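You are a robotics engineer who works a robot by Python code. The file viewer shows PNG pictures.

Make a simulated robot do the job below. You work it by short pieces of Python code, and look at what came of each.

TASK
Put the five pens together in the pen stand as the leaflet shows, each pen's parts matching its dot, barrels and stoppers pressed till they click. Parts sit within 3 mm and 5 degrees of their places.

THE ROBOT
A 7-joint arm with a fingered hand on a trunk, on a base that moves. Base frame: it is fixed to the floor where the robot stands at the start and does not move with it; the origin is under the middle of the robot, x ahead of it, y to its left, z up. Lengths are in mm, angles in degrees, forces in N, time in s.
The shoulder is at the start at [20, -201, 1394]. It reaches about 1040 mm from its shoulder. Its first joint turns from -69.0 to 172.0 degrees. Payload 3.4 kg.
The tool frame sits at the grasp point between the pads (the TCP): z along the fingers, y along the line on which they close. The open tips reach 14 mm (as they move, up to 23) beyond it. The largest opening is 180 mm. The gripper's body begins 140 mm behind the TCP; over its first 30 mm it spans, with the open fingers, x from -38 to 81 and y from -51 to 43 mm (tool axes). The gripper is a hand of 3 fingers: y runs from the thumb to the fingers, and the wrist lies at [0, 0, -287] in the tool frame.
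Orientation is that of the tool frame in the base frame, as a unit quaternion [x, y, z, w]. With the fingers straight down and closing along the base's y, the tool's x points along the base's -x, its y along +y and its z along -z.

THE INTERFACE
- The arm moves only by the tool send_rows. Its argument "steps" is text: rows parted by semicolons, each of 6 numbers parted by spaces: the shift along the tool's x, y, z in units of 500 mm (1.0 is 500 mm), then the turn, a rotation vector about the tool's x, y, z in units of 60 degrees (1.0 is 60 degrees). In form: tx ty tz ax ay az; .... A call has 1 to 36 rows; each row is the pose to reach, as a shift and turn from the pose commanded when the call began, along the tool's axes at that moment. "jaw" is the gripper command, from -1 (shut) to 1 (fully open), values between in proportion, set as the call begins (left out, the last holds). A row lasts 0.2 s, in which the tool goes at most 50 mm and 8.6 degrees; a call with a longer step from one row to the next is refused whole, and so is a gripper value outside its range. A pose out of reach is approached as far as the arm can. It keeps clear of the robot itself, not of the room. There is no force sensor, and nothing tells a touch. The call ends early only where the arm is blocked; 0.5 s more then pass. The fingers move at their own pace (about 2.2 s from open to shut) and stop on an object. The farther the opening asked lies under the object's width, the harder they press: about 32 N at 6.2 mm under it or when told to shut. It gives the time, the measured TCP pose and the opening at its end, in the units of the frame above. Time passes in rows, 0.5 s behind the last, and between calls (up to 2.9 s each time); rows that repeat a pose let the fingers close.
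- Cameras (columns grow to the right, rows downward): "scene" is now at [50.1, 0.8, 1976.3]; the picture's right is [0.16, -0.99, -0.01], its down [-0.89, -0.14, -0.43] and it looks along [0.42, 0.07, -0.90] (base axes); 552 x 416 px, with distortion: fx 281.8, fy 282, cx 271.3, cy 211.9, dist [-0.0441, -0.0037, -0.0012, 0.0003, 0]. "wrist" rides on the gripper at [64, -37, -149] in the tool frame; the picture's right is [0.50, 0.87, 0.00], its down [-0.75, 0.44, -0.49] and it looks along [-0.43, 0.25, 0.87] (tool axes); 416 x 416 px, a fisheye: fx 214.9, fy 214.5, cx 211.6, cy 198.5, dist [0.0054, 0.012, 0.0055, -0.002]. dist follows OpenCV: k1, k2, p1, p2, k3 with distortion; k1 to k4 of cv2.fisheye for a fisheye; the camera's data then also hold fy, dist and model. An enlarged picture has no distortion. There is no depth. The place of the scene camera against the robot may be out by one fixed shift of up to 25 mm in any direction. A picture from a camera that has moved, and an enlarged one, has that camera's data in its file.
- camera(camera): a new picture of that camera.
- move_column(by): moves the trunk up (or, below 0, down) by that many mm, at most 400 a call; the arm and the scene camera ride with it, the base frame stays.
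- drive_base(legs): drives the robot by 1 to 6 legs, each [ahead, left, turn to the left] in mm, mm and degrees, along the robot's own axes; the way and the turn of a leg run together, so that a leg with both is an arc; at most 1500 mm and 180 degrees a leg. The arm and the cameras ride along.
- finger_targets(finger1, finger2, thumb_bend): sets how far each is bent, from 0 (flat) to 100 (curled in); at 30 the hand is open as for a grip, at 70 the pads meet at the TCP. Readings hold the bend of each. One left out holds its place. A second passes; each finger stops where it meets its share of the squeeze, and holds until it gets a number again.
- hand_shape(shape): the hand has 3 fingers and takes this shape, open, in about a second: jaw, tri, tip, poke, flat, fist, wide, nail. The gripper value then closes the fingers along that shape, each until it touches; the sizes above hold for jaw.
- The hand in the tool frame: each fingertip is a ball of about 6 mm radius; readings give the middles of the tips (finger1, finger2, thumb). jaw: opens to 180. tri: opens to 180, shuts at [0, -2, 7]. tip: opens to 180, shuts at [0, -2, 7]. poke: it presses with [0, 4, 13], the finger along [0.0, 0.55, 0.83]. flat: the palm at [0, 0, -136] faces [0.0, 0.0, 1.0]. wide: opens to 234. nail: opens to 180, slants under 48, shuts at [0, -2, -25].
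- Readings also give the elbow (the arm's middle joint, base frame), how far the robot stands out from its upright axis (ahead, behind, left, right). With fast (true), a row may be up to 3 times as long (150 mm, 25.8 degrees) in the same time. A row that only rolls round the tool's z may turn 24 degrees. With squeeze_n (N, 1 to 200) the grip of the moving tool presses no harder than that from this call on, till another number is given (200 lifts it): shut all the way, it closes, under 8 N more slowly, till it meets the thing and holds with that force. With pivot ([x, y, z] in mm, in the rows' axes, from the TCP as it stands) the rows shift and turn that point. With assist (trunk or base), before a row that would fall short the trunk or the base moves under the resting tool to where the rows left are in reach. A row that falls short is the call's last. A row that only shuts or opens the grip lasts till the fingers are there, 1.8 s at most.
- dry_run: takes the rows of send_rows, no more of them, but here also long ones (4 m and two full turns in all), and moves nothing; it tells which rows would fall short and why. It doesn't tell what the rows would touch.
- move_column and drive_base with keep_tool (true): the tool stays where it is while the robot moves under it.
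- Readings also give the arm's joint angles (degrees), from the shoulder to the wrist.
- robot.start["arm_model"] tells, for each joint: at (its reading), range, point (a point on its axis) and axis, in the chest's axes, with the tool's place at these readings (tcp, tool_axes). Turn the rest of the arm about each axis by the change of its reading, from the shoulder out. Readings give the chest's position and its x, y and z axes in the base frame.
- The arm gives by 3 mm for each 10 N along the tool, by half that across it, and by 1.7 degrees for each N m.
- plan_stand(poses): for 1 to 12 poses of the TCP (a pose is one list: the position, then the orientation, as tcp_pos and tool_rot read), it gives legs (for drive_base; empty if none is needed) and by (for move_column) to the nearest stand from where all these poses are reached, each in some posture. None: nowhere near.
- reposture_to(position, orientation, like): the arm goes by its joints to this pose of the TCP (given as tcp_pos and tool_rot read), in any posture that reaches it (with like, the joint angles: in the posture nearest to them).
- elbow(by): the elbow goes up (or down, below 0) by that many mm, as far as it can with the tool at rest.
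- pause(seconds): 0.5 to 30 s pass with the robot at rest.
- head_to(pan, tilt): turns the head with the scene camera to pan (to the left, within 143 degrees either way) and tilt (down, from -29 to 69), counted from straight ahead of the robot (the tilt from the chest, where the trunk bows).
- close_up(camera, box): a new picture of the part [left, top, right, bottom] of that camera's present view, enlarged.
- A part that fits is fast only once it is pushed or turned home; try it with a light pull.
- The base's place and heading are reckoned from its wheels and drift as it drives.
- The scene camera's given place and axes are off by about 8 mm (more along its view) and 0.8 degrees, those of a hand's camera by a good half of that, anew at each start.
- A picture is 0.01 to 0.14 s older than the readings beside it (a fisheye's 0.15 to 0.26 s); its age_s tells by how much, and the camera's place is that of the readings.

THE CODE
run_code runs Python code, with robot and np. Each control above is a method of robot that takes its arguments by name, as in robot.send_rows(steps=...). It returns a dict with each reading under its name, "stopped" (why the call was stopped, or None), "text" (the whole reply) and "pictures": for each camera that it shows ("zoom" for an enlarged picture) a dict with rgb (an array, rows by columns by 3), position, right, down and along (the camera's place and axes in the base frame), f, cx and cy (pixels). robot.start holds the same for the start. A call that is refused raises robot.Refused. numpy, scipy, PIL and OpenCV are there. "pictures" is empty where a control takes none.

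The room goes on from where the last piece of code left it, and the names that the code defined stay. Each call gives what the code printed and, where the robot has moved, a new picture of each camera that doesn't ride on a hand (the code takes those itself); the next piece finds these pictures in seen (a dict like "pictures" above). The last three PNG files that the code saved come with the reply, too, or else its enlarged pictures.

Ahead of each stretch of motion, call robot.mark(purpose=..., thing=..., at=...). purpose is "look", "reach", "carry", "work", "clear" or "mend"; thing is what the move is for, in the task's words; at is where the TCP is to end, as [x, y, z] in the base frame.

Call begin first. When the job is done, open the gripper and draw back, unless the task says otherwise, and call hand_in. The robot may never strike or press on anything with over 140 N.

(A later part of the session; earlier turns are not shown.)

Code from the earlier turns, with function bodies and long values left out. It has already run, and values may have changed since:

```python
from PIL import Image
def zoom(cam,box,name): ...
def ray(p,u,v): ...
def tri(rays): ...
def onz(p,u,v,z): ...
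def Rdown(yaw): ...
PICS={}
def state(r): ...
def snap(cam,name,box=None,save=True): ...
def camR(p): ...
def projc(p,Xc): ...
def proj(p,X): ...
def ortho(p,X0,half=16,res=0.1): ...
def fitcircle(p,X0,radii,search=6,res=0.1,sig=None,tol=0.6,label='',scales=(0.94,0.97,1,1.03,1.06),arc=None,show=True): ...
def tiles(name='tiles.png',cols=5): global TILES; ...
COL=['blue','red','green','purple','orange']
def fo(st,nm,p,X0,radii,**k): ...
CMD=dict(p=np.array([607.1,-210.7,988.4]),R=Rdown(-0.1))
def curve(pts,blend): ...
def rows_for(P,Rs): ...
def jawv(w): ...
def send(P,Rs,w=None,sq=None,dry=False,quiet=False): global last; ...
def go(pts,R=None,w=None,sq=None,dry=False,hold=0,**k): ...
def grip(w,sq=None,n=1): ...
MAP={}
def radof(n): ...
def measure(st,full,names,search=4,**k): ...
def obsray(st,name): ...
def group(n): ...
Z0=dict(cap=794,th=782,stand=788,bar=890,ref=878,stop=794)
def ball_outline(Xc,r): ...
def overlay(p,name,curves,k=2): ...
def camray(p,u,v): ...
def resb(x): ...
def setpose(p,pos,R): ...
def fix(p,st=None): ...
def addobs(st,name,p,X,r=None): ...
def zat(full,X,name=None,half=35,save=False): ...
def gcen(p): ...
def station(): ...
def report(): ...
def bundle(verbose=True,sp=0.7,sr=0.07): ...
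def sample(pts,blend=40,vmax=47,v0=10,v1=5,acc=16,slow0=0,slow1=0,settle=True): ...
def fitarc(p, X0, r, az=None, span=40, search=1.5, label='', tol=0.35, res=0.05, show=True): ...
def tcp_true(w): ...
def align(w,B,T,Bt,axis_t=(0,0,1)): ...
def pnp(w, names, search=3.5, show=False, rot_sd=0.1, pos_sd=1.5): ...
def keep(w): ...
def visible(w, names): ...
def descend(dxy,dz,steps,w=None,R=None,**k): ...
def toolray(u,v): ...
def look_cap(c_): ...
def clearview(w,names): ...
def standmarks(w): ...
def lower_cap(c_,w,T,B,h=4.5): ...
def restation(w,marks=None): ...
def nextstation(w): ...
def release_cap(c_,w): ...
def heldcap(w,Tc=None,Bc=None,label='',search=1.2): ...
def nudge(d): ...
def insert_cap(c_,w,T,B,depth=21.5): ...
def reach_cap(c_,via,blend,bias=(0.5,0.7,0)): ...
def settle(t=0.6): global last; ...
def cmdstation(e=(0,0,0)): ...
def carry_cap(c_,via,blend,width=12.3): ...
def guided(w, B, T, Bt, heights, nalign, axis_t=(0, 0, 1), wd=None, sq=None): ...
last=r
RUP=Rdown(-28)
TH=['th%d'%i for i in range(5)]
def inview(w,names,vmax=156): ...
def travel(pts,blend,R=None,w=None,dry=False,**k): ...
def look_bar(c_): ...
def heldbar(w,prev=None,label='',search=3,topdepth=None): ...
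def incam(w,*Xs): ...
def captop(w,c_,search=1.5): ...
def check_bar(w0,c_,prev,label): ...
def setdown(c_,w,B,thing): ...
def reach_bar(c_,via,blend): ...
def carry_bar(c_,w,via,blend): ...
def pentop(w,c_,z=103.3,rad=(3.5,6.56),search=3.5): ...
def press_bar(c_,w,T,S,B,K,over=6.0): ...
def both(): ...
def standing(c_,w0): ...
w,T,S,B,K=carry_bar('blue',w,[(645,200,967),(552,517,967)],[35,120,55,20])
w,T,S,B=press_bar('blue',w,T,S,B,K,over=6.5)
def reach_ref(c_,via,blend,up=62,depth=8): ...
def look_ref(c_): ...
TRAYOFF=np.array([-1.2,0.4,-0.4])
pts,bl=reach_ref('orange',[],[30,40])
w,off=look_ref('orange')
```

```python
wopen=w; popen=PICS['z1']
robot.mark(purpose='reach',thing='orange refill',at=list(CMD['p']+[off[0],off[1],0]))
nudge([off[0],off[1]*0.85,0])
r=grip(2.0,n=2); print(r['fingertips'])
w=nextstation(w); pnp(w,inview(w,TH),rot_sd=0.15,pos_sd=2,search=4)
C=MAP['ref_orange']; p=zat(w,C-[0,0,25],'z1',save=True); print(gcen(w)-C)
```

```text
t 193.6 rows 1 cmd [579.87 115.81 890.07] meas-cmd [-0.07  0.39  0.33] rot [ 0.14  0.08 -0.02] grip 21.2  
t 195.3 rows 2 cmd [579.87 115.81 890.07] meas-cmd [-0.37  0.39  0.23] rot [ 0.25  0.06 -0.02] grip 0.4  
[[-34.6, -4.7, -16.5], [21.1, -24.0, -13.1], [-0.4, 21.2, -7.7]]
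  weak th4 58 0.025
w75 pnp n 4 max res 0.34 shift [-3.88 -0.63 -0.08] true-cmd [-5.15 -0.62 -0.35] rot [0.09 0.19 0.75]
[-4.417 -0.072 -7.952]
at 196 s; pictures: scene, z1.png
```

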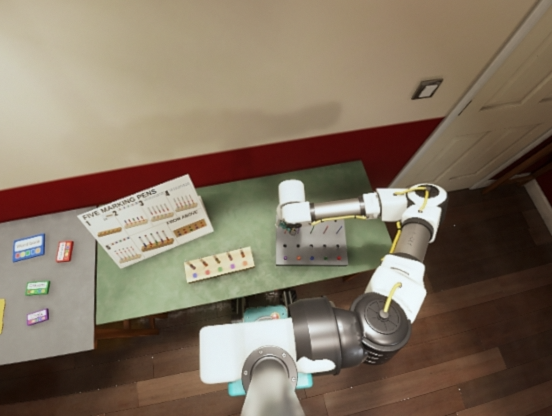

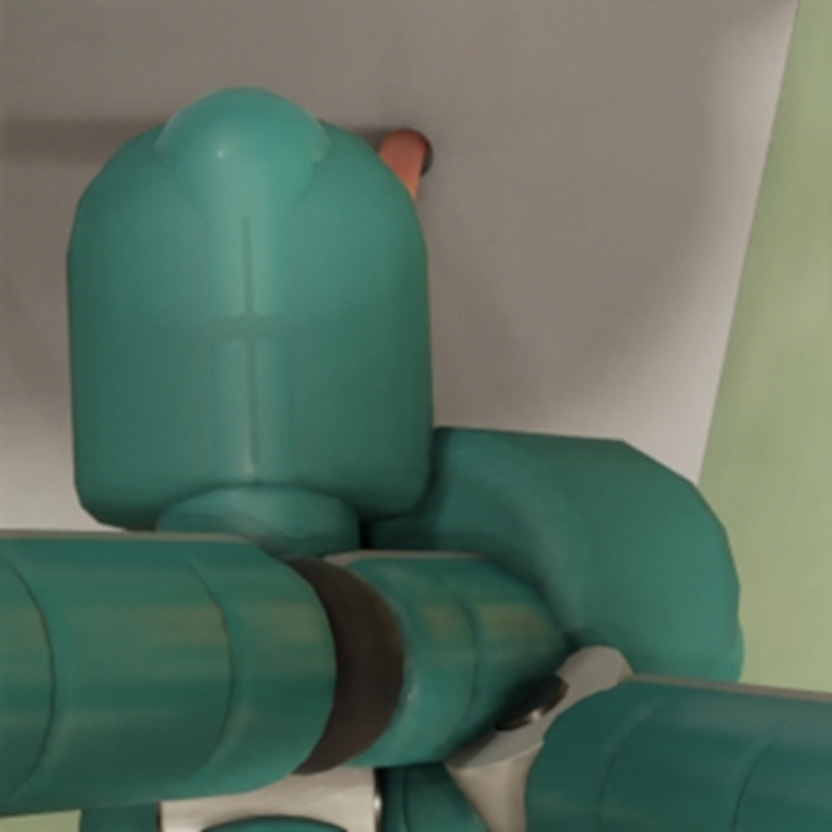

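```python
print(last['text'])
w=cmdstation(TRAYOFF); Image.fromarray(w['rgb']).resize((832,832),Image.BICUBIC).save('w.png')
for n in TH+['stop_purple','stop_orange','dot_orange','dot_purple']:
    f=fitcircle(zat(w,MAP[n]),MAP[n],radof(n),search=8,tol=0.4,label=n); print(n,(f['X']-MAP[n]).round(2))
tiles()
snap('scene','a1',[262,200,354,270]);
```

```text
t: 195.3
tcp_pos: [579.5, 116.2, 890.3]
tool_rot: [0.242, 0.97, 0.002, -0.001]
grip_width: 0.4
shape: jaw
bend: [83.0, 82.0, 82.0]
fingertips: [[-34.6, -4.7, -16.5], [21.1, -24.0, -13.1], [-0.4, 21.2, -7.7]]
joint angles: [69.4, 44.2, -104.7, 125.2, 60.2, -75.9, 24.7]
elbow: [459.9, -212.7, 1283.8]
joints allow a turn about the tool's z of: [180.0, -210.0]
trunk travel left (down, up): [-500.0, 43.0]
robot x, y, heading: [171.1, 235.3, -0.1]
stands out: [460.0, 269.0, 255.0, 527.0]
chest position: [170.1, 226.2, 1393.7]
chest axes: [[1.0, -0.0001, -0.0034], [0.0001, 1.0, 0.0041], [0.0034, -0.0041, 1.0]]
head pan, tilt: [-5.0, 67.1]
th0 [1.03 1.77 0.  ]
th1 [1.88 1.98 0.  ]
th2 [2.82 1.93 0.  ]
th3 [3.55 1.67 0.  ]
th4 [4.55 1.55 0.  ]
stop_purple [4.64 2.04 0.  ]
stop_orange [4.   1.95 0.  ]
dot_orange [-0.12 -1.04  0.  ]
dot_purple [-0.17 -1.59  0.  ]
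at 196 s; pictures: w.png, tiles.png, a1.png
```

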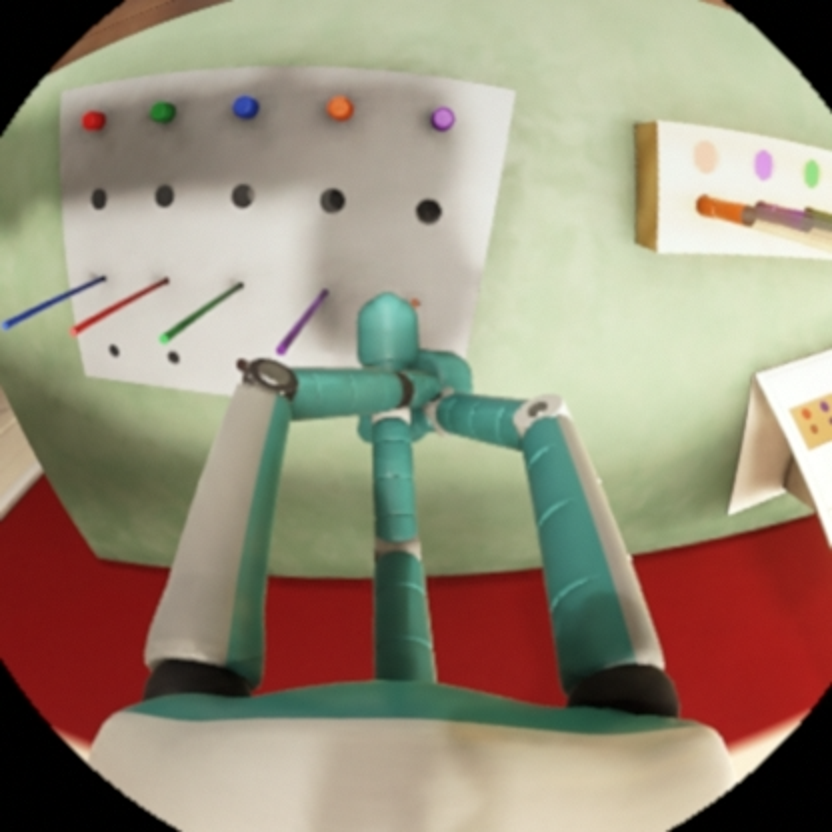

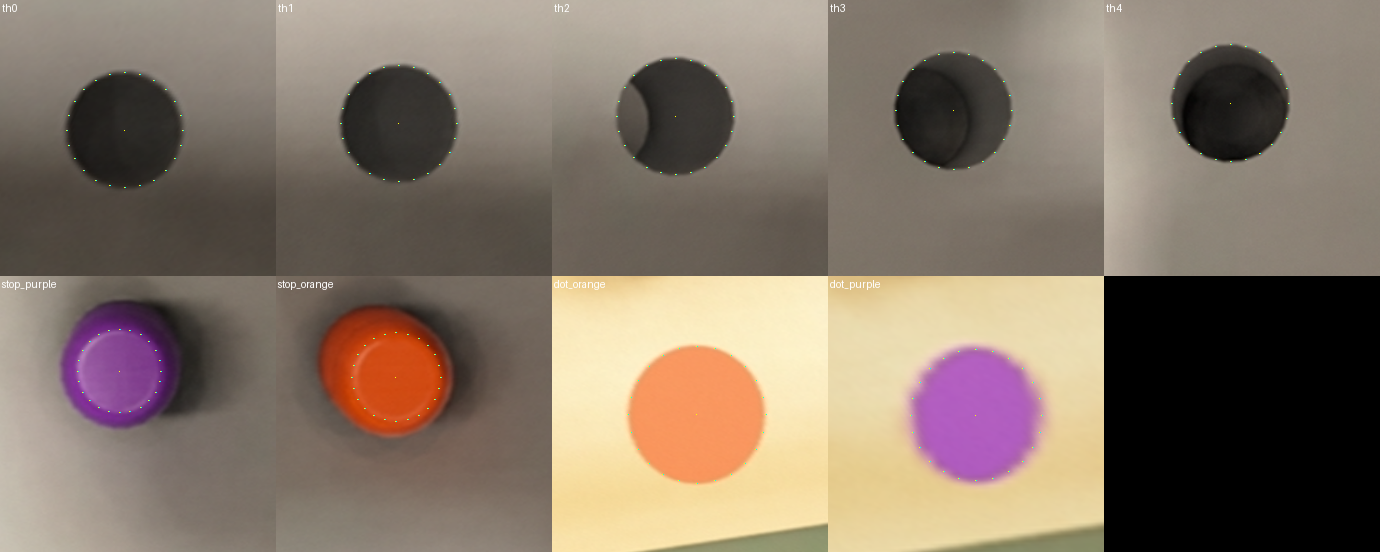

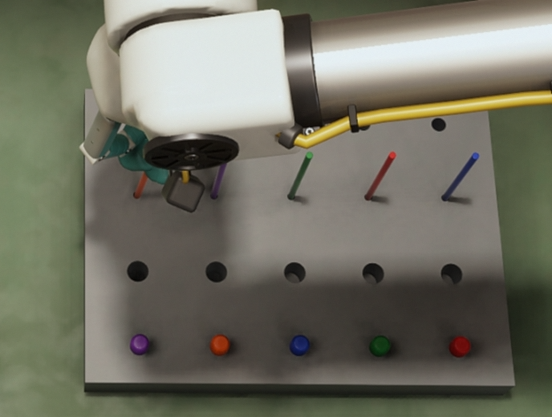

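```python
pa=snap('scene','a1',[270,212,310,242],save=False); Image.fromarray(pa['rgb']).resize((1104,834),Image.BICUBIC).save('a1.png')
snap('wrist','a2',[160,135,250,225]);
pb_=snap('wrist','a3',[180,125,240,185]);
```

```text
at 196 s; pictures: a1.png, a2.png, a3.png
```

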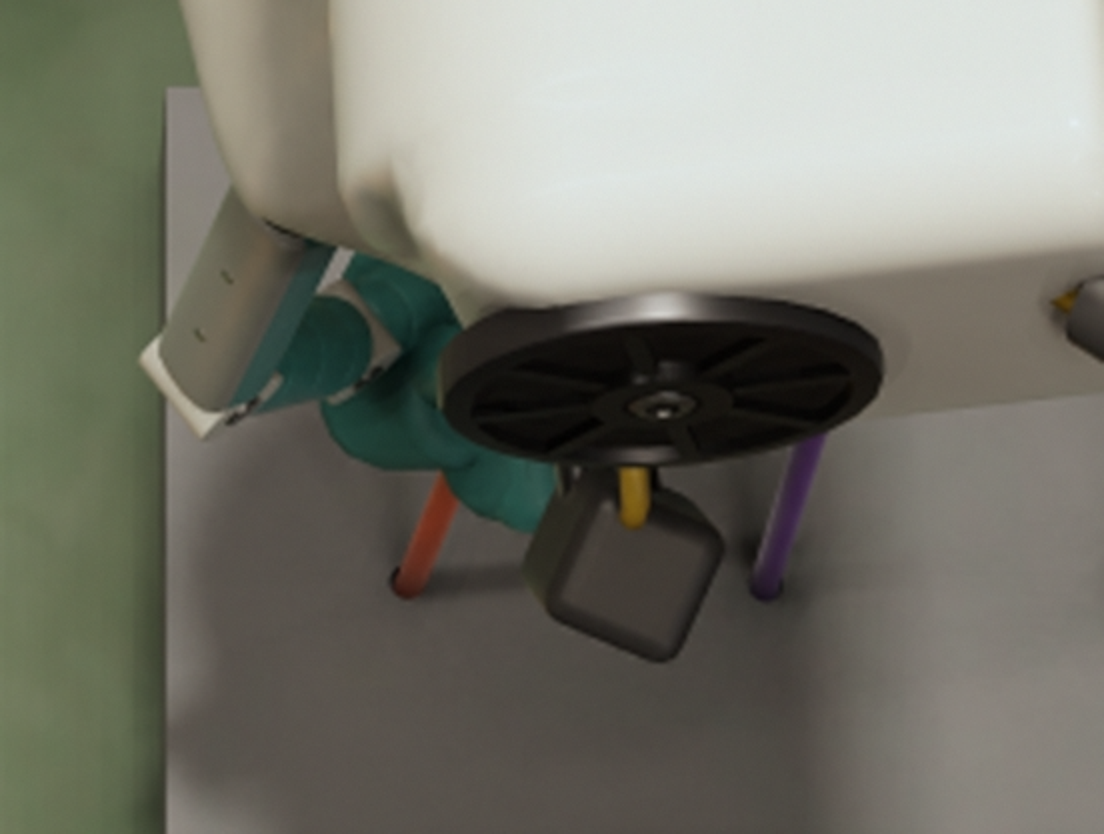

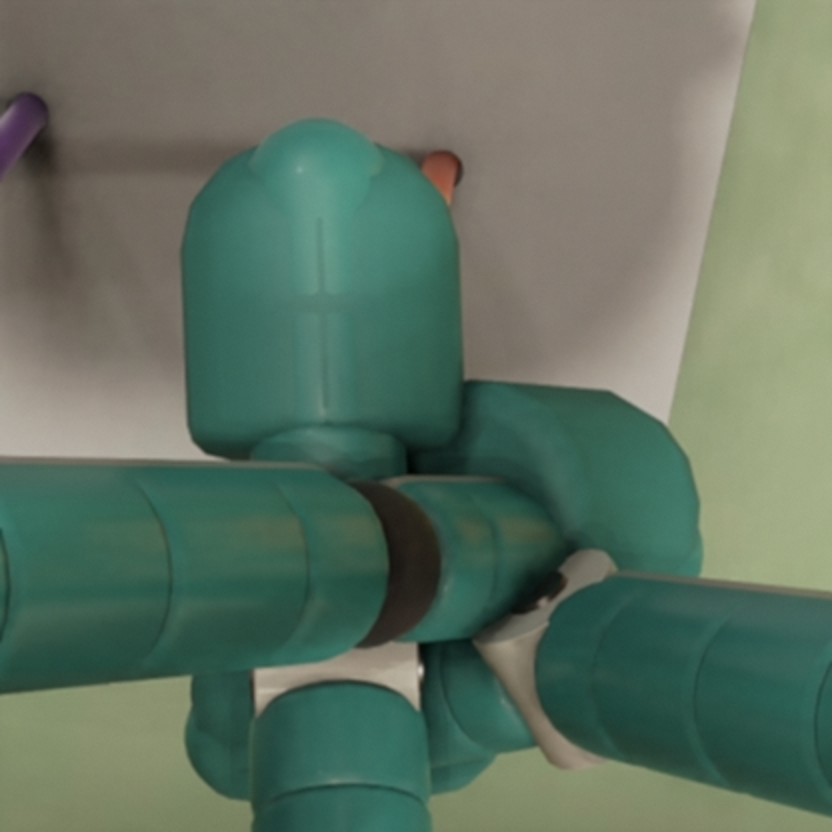

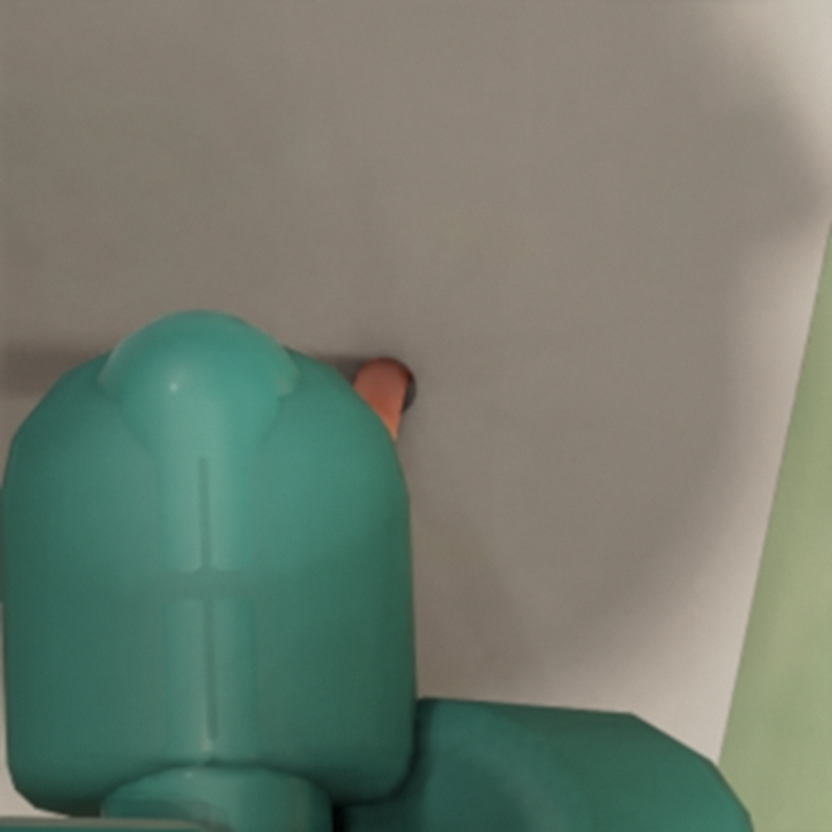

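```python
robot.mark(purpose='mend',thing='orange refill',at=list(CMD['p']+[0,0,26]))
p0=CMD['p'].copy(); r=send([p0+[0,0,z] for z in (2,5,9,12,13,13)],[CMD['R']]*6); print(r['fingertips'],r['bend'])
pa=snap('scene','a1',[270,205,310,235],save=False); Image.fromarray(pa['rgb']).resize((1104,834),Image.BICUBIC).save('a1.png')
snap('wrist','a2',[160,125,250,215]);
```

```text
t 197.1 rows 6 cmd [579.87 115.81 903.07] meas-cmd [-0.17  1.99  0.33] rot [ 0.14  0.08 -0.02] grip 0.4  
[[-16.1, 1.5, 1.2], [-1.2, -12.6, 4.0], [-0.3, 6.2, 3.9]] [76.0, 73.0, 71.0]
at 197 s; pictures: scene, a1.png, a2.png
```

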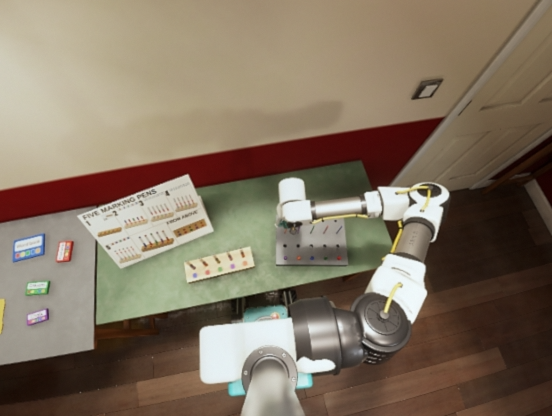

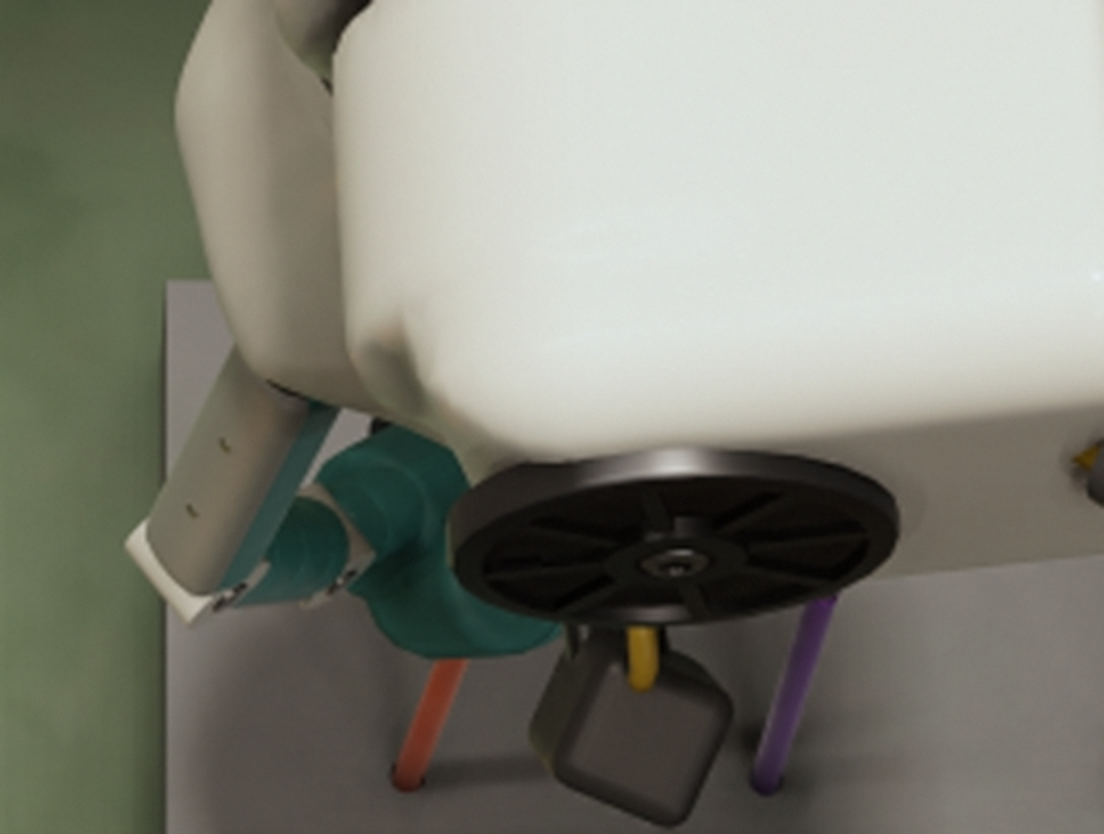

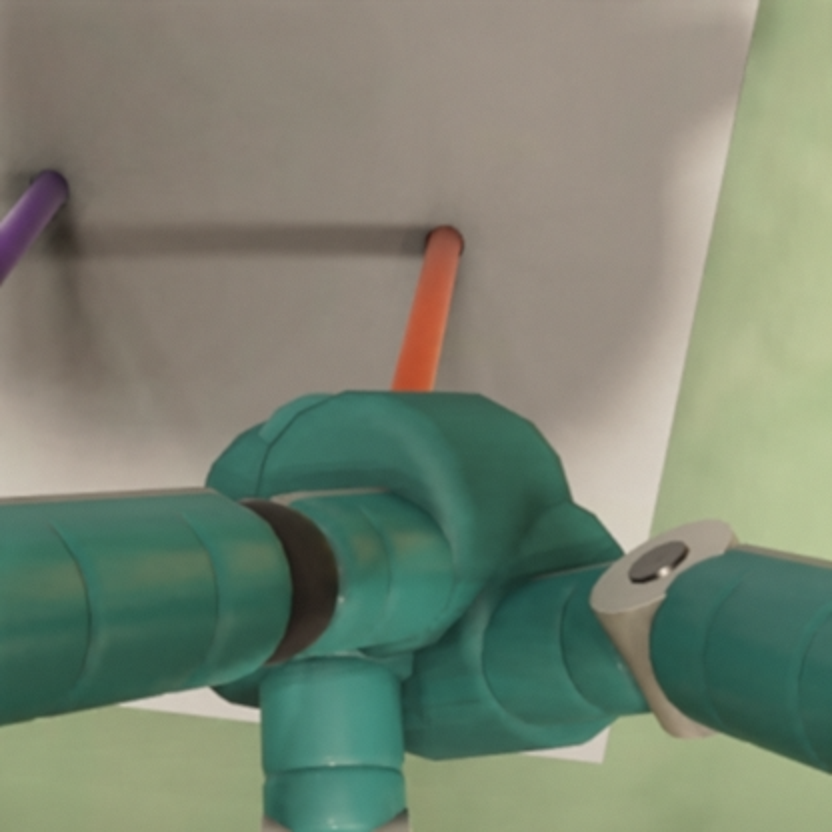

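```python
p0=CMD['p'].copy(); r=send([p0+[0,0,z] for z in (4,9,13,14)],[CMD['R']]*4); print(r['fingertips'],r['bend'])
snap('wrist','a2',[160,115,250,205]);
r=grip(20,n=3); print(r['fingertips'],r['bend'])
w=cmdstation(TRAYOFF); Image.fromarray(w['rgb']).resize((832,832),Image.BICUBIC).save('w.png')
snap('wrist','a3',[160,115,250,205]);
```

```text
t 198.2 rows 4 cmd [579.87 115.81 917.07] meas-cmd [ 0.53  1.09 -0.27] rot [ 0.25  0.06 -0.02] grip 0.4  
[[-16.1, 1.5, 1.2], [-1.2, -12.6, 4.0], [-0.3, 6.2, 3.9]] [76.0, 73.0, 71.0]
t 199.5 rows 3 cmd [579.87 115.81 917.07] meas-cmd [ 0.33  1.09 -0.17] rot [ 0.14  0.08 -0.02] grip 19.7  
[[14.0, 8.3, 7.1], [-13.8, 8.2, 6.6], [-0.6, -16.5, 7.0]] [65.0, 65.0, 66.0]
at 200 s; pictures: scene, a2.png, w.png, a3.png
```

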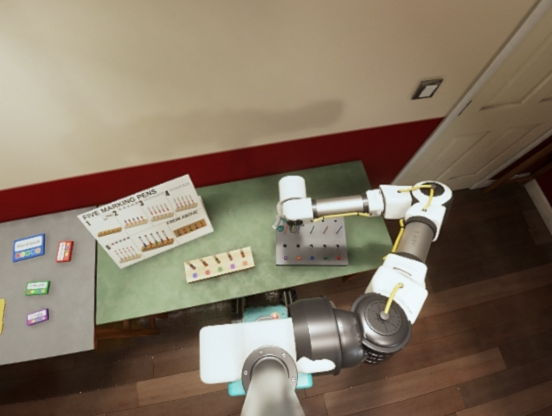

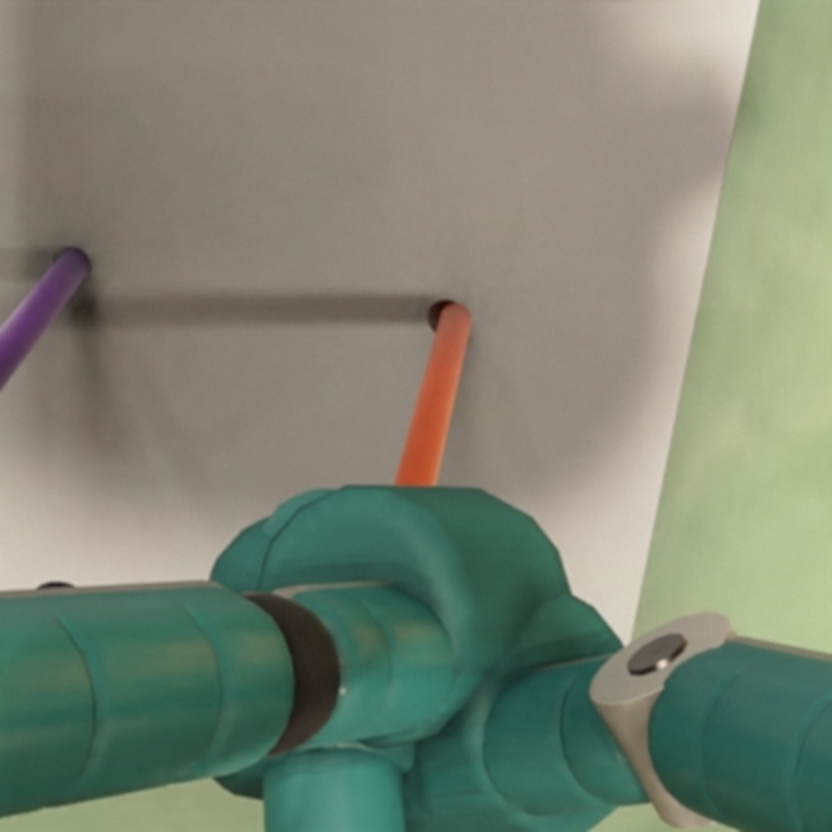

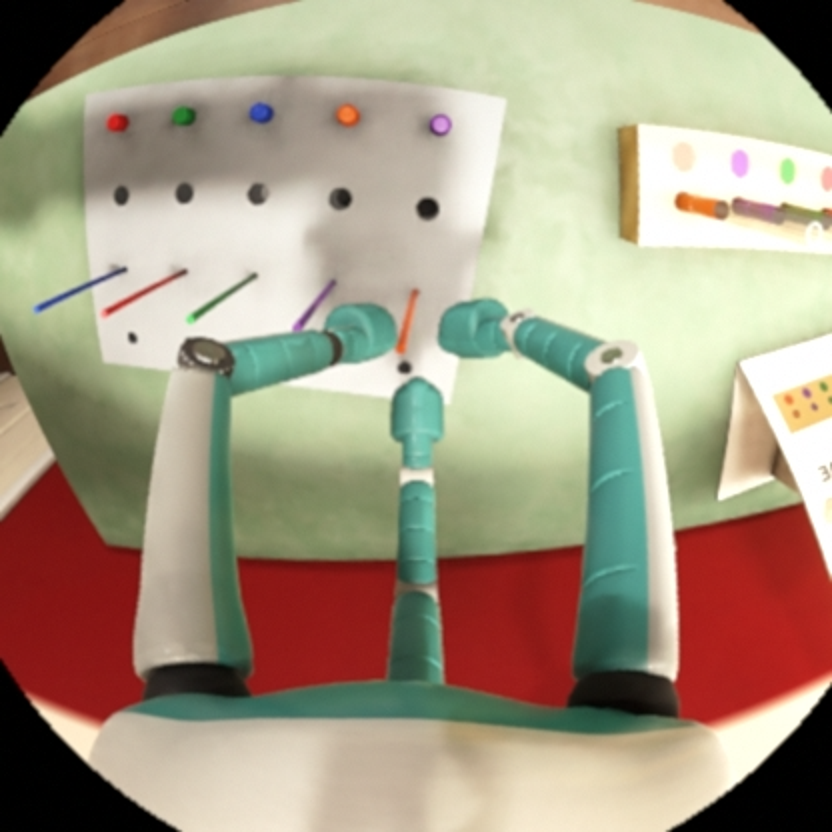

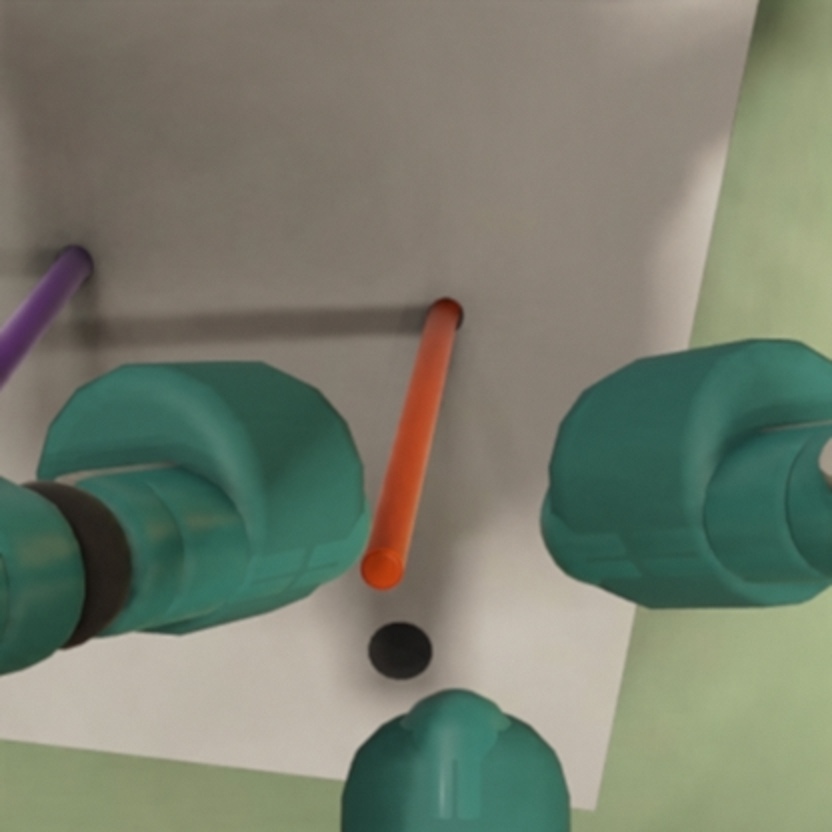

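```python
w=cmdstation([-1.0,0.0,-0.2])
old=[];new=[]
for n in TH:
    f=fitcircle(zat(w,MAP[n]),MAP[n],radof(n),search=8,tol=0.4,show=False); old.append(MAP[n][:2]); new.append(f['X'][:2]); print(n,(f['X']-MAP[n]).round(2))
old=np.array(old);new=np.array(new); co,cn=old.mean(0),new.mean(0)
a_,b_=old-co,new-cn; th=np.arctan2((a_[:,0]*b_[:,1]-a_[:,1]*b_[:,0]).sum(),(a_*b_).sum()); R2=np.array([[np.cos(th),-np.sin(th)],[np.sin(th),np.cos(th)]])
print('tray moved',cn-co,np.degrees(th))
MAP0={k:v.copy() for k,v in MAP.items()}
for n in MAP:
    if n.startswith(('th','ref','stop','bar')): MAP[n]=np.r_[R2@(MAP[n][:2]-co)+cn,MAP[n][2]]
pnp(w,inview(w,TH),rot_sd=0.15,pos_sd=2,search=3)
for c_ in COL:
    C=MAP['ref_'+c_]; f=fitcircle(zat(w,C),C,[2.25],search=3 if c_!='orange' else 11,tol=0.3,res=0.05 if c_!='orange' else 0.1,scales=(.95,1,1.05),label=c_); print(c_,(f['X']-C).round(2),f['r'])
    if c_=='orange': rayw=(w['position'],(f['X']-w['position'])/np.linalg.norm(f['X']-w['position']))
tiles()
pa=snap('scene','a1',[270,200,310,230],save=False); Image.fromarray(pa['rgb']).resize((1104,834),Image.BICUBIC).save('a1.png')
```

```text
th0 [1.5  1.33 0.  ]
th1 [2.33 1.42 0.  ]
th2 [3.31 1.48 0.  ]
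th3 [4.13 1.32 0.  ]
th4 [5.13 1.36 0.  ]
tray moved [3.278 1.384] -0.9198734630865655
w78 pnp n 5 max res 0.07 shift [-0.1  -0.69 -0.15] true-cmd [-1.07 -0.39 -0.33] rot [0.31 0.1  0.06]
blue [-2.22  0.48  0.  ] [2.342]
red [-2.24  0.37  0.  ] [2.254]
green [-2.68  0.09  0.  ] [2.288]
purple [-3.32  0.04  0.  ] [2.13]
orange [ 0.24 -7.63  0.  ] [2.244]
at 200 s; pictures: tiles.png, a1.png
```

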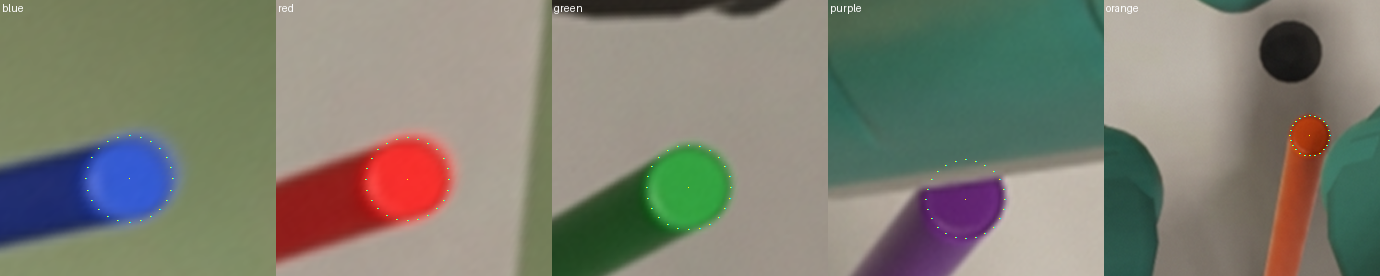

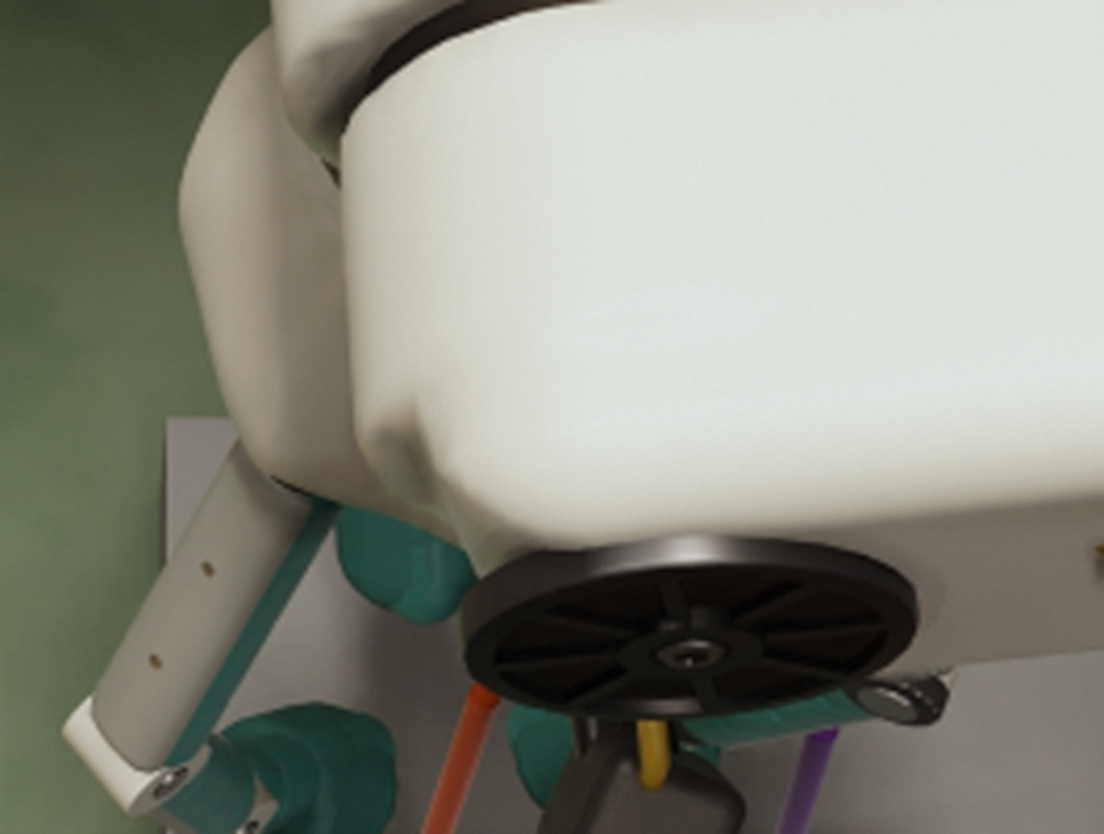

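```python
RHOLE={c_:np.r_[MAP['ref_'+c_][:2],Z0['th']] for c_ in COL}
for c_,dv in dict(blue=(-2.22,0.48),red=(-2.24,0.37),green=(-2.68,0.09),purple=(-3.1,0.04),orange=(0.24,-7.63)).items(): MAP['ref_'+c_]=MAP['ref_'+c_]+[dv[0],dv[1],0]
def refgrasp(c_,T,depth=8): return T+(RHOLE[c_]-T)*depth/98
G=refgrasp('orange',MAP['ref_orange']); tgt=CMD['p']+G-gcen(w)
robot.mark(purpose='mend',thing='orange refill',at=list(tgt))
p0=CMD['p']
go([np.r_[tgt[:2],p0[2]-8],tgt],blend=5,vmax=9,v0=4,v1=3,acc=3); settle(0.5)
def look_ref(c_):
    w=cmdstation(TRAYOFF); pnp(w,inview(w,TH),rot_sd=0.15,pos_sd=2,search=4)
    C=MAP['ref_'+c_]; p=zat(w,C-[0,0,25],'z1',save=True)
    f=fitcircle(p,C,[2.2],search=2.5,tol=0.3,res=0.05,scales=(.95,1,1.05),label=c_)
    off=refgrasp(c_,f['X'])-gcen(w)
    print('grasp-g',off.round(2),'top-map',(f['X']-C).round(2),'lean',(f['X']-RHOLE[c_]).round(1),f['r'],f['n'],f['rms']); tiles()
    return w,off,f['X']
w,off,T=look_ref('orange')
d2=(T-w['position'])/np.linalg.norm(T-w['position']); print(tri([rayw,(w['position'],d2)]))
```

```text
t 201.0 rows 6 cmd [585.43 108.92 889.98] meas-cmd [1.37 0.18 1.02] rot [ 0.14  0.08 -0.02] grip 19.7  
w79 pnp n 5 max res 0.09 shift [ 0.71 -1.24  0.36] true-cmd [-0.41 -0.83 -0.  ] rot [0.2  0.14 0.05]
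grasp-g [-0.73  0.65 -0.33] top-map [-0.08  0.22  0.  ] lean [ 0.2 -7.4 98.2] [2.299] 101 0.03709686556296461
(array([583.127, 108.086, 893.066]), [0.0981724163156133, 0.09817241631547093])
at 202 s; pictures: scene, z1.png, tiles.png
```

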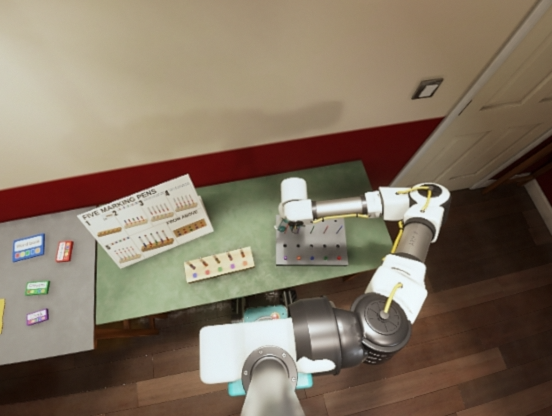

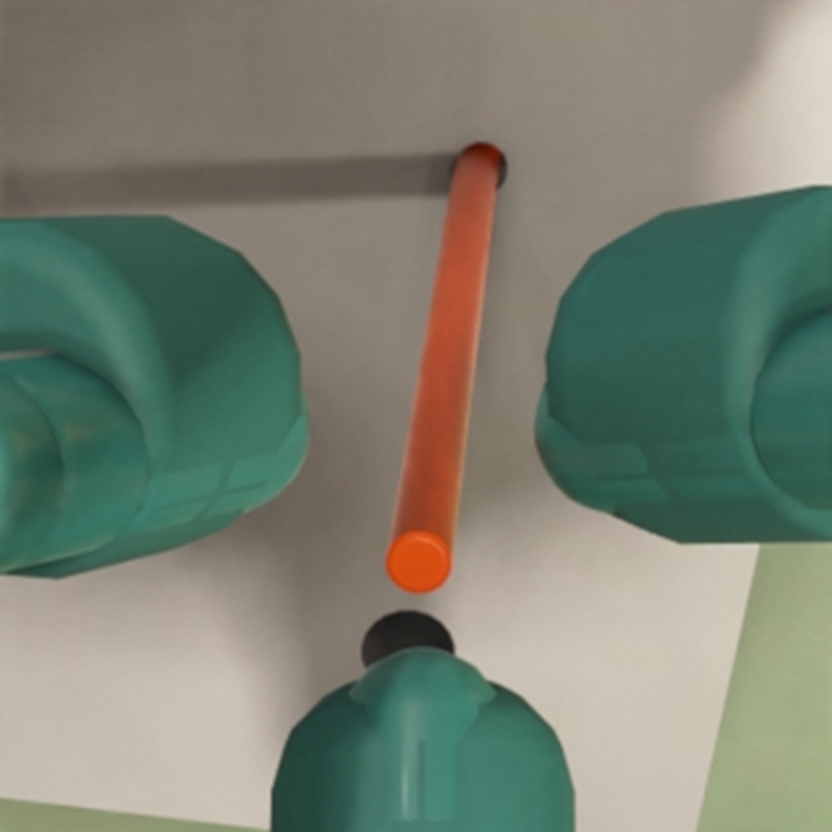

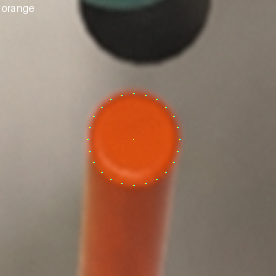

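```python
robot.mark(purpose='reach',thing='orange refill',at=list(CMD['p']+[-1.2,0.6,0]))
send([CMD['p']+[-1.2,0.6,0]],[CMD['R']],sq=5)
def fingers(b):
    global last
    last=robot.finger_targets(finger1=b,finger2=b,thumb_bend=b); t=np.array(last['fingertips'])
    print('t',last['t'],'bend',last['bend'],'tips',last['fingertips'],'radii',np.hypot(t[:,0],t[:,1]).round(1),'grip',last['grip_width'],last['stopped'])
fingers(68.3)
w,off,T=look_ref('orange')
```

```text
t 202.3 rows 1 cmd [584.23 109.52 889.98] meas-cmd [0.17 0.18 0.22] rot [ 0.14  0.08 -0.02] grip 19.7  
t 203.3 bend [68.0, 68.0, 68.0] tips [[8.9, 6.2, 6.5], [-8.9, 5.7, 7.2], [-0.2, -10.9, 7.6]] radii [10.8 10.6 10.9] grip 4.3 None
w80 pnp n 5 max res 0.1 shift [ 0.68 -0.8   0.56] true-cmd [-0.43 -0.14  0.2 ] rot [0.26 0.15 0.03]
grasp-g [ 0.8  -0.62 -0.54] top-map [0.26 0.24 0.  ] lean [ 0.5 -7.4 98.2] [2.356] 105 0.061837298179466066
at 203 s; pictures: scene, z1.png, tiles.png
```

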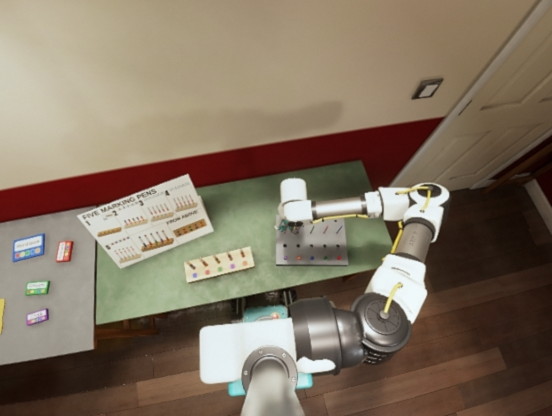

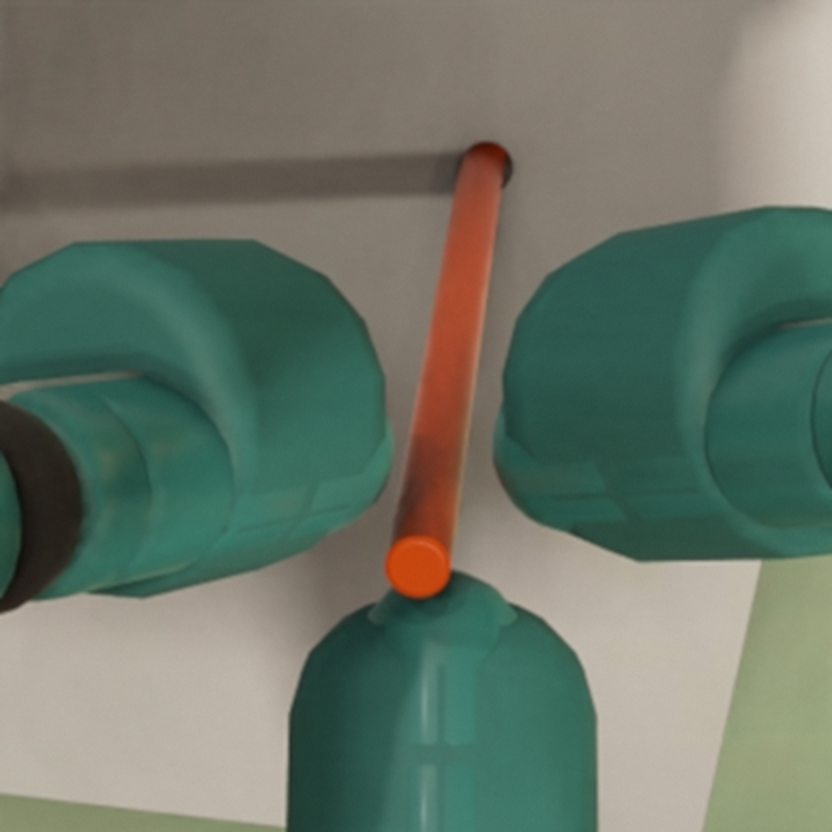

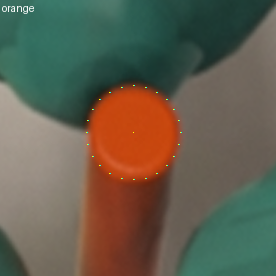

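```python
fingers(69.9)
w=cmdstation(TRAYOFF); pnp(w,inview(w,TH),rot_sd=0.15,pos_sd=2,search=4)
p=zat(w,MAP['ref_orange']-[0,0,25],'z1',save=True)
```

```text
t 204.2 bend [69.0, 69.0, 69.0] tips [[7.9, 4.5, 7.3], [-7.9, 4.5, 8.0], [-0.1, -8.9, 7.4]] radii [9.1 9.1 8.9] grip 0.0 None
w81 pnp n 5 max res 0.1 shift [ 0.68 -0.8   0.58] true-cmd [-0.43 -0.14  0.22] rot [0.26 0.15 0.03]
at 204 s; pictures: scene, z1.png
```

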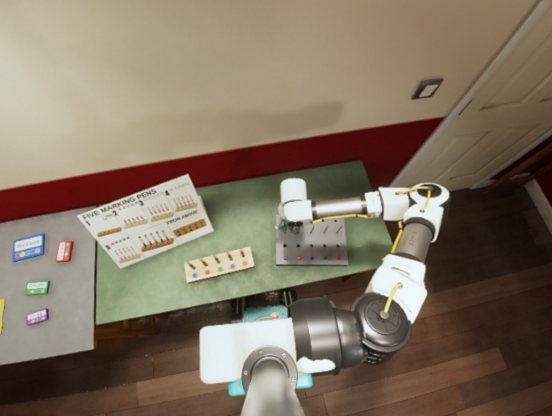

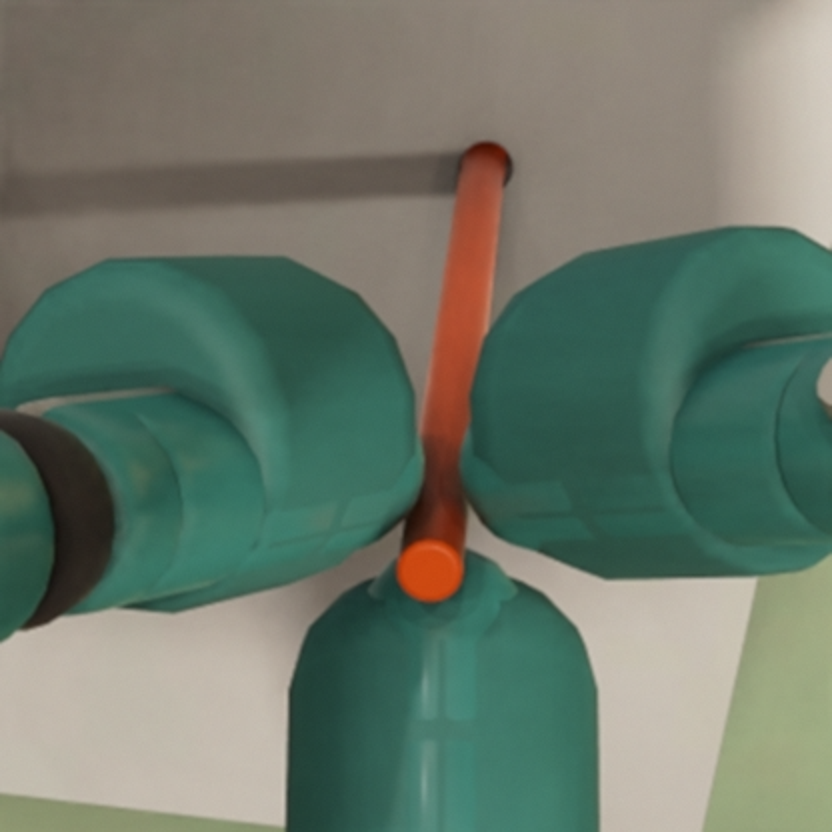

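```python
settle(0.7); print(last['text'])
w=cmdstation(TRAYOFF); pnp(w,inview(w,TH),rot_sd=0.15,pos_sd=2,search=4)
p=zat(w,gcen(w),'z1',half=18,save=True)
```

```text
t: 204.9
tcp_pos: [584.7, 110.0, 890.2]
tool_rot: [0.242, 0.97, 0.001, -0.001]
grip_width: 0.0
shape: fingers
bend: [69.0, 69.0, 69.0]
fingertips: [[7.9, 4.5, 7.3], [-7.9, 4.5, 8.0], [-0.1, -8.9, 7.4]]
joint angles: [70.3, 44.8, -105.2, 124.8, 60.9, -75.3, 23.7]
elbow: [461.9, -219.7, 1284.9]
trunk travel left (down, up): [-500.0, 43.0]
robot x, y, heading: [171.1, 235.4, -0.1]
stands out: [480.0, 269.0, 255.0, 531.0]
chest position: [170.6, 227.5, 1392.4]
chest axes: [[1.0, -0.0001, -0.0037], [0.0001, 1.0, 0.004], [0.0037, -0.004, 1.0]]
head pan, tilt: [-5.0, 67.1]
w82 pnp n 5 max res 0.1 shift [ 0.68 -0.81  0.57] true-cmd [-0.43 -0.16  0.22] rot [0.26 0.15 0.03]
at 205 s; pictures: scene, z1.png
```

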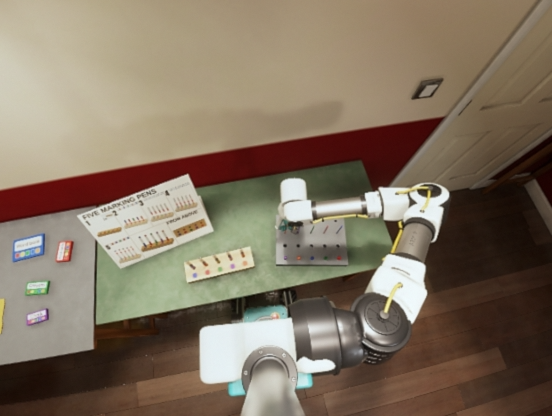

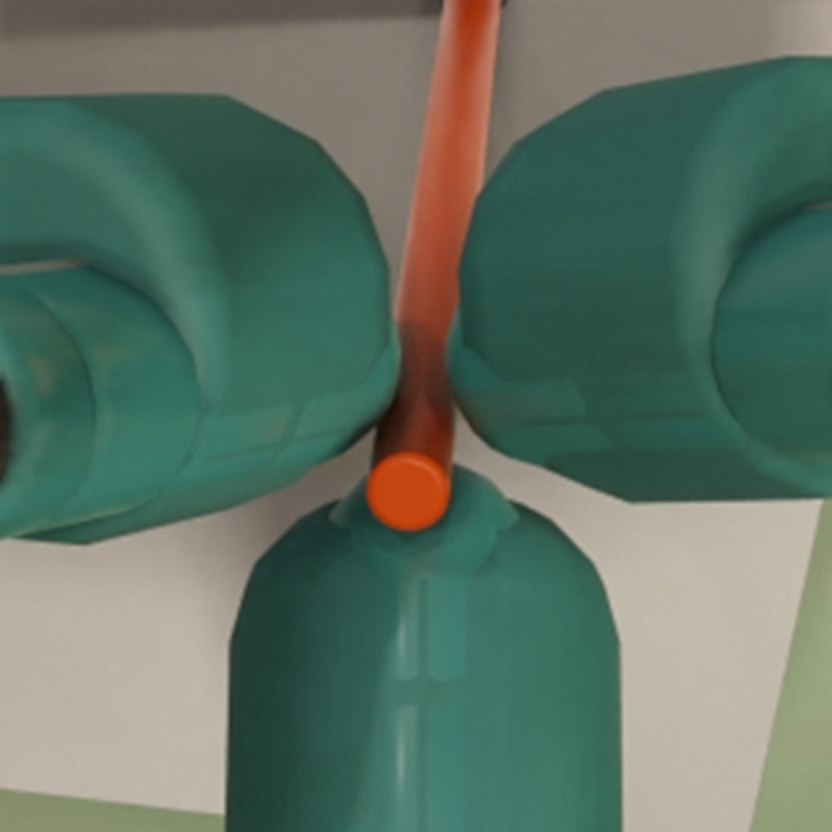

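```python
def reftop(w,T0,search=2.5,label='top'):
    p=zat(w,T0-[0,0,25])
    f=fitcircle(p,T0,[2.3],search=search,tol=0.25,res=0.05,scales=(.96,1,1.04),label=label); return f,p
f,p=reftop(w,gcen(w)+[0,0,8.5]); print(f['X']-gcen(w),f['r'])
T=f['X']; axis=(T-RHOLE['orange']); axis/=np.linalg.norm(axis); print(axis)
robot.mark(purpose='carry',thing='orange refill',at=list(MAP['hole_orange']+[0,0,140]))
p0=CMD['p'].copy(); r=send([p0+axis*z for z in (2,5,6.8,7)],[CMD['R']]*4); print(r['fingertips'])
w=cmdstation(TRAYOFF); pnp(w,inview(w,TH),rot_sd=0.15,pos_sd=2,search=4)
f,p=reftop(w,gcen(w)+[0,0,8.5],search=4); print(f['X']-gcen(w),f['r'])
p=zat(w,gcen(w)-[0,0,20],'z1',half=30,save=True); tiles()
```

```text
[ 0.566 -0.452  8.5  ] [2.366]
[ 0.002 -0.067  0.998]
t 205.9 rows 4 cmd [584.24 109.06 896.96] meas-cmd [0.46 0.84 0.74] rot [ 0.14  0.08 -0.02] grip 0.0  
[[7.9, 4.5, 7.3], [-7.9, 4.5, 8.0], [-0.1, -8.9, 7.4]]
w83 pnp n 5 max res 0.14 shift [ 0.4  -0.96 -1.56] true-cmd [-0.75 -0.47 -1.93] rot [0.24 0.05 0.05]
[-1.691 -0.03   8.5  ] [2.247]
at 206 s; pictures: scene, z1.png, tiles.png
```

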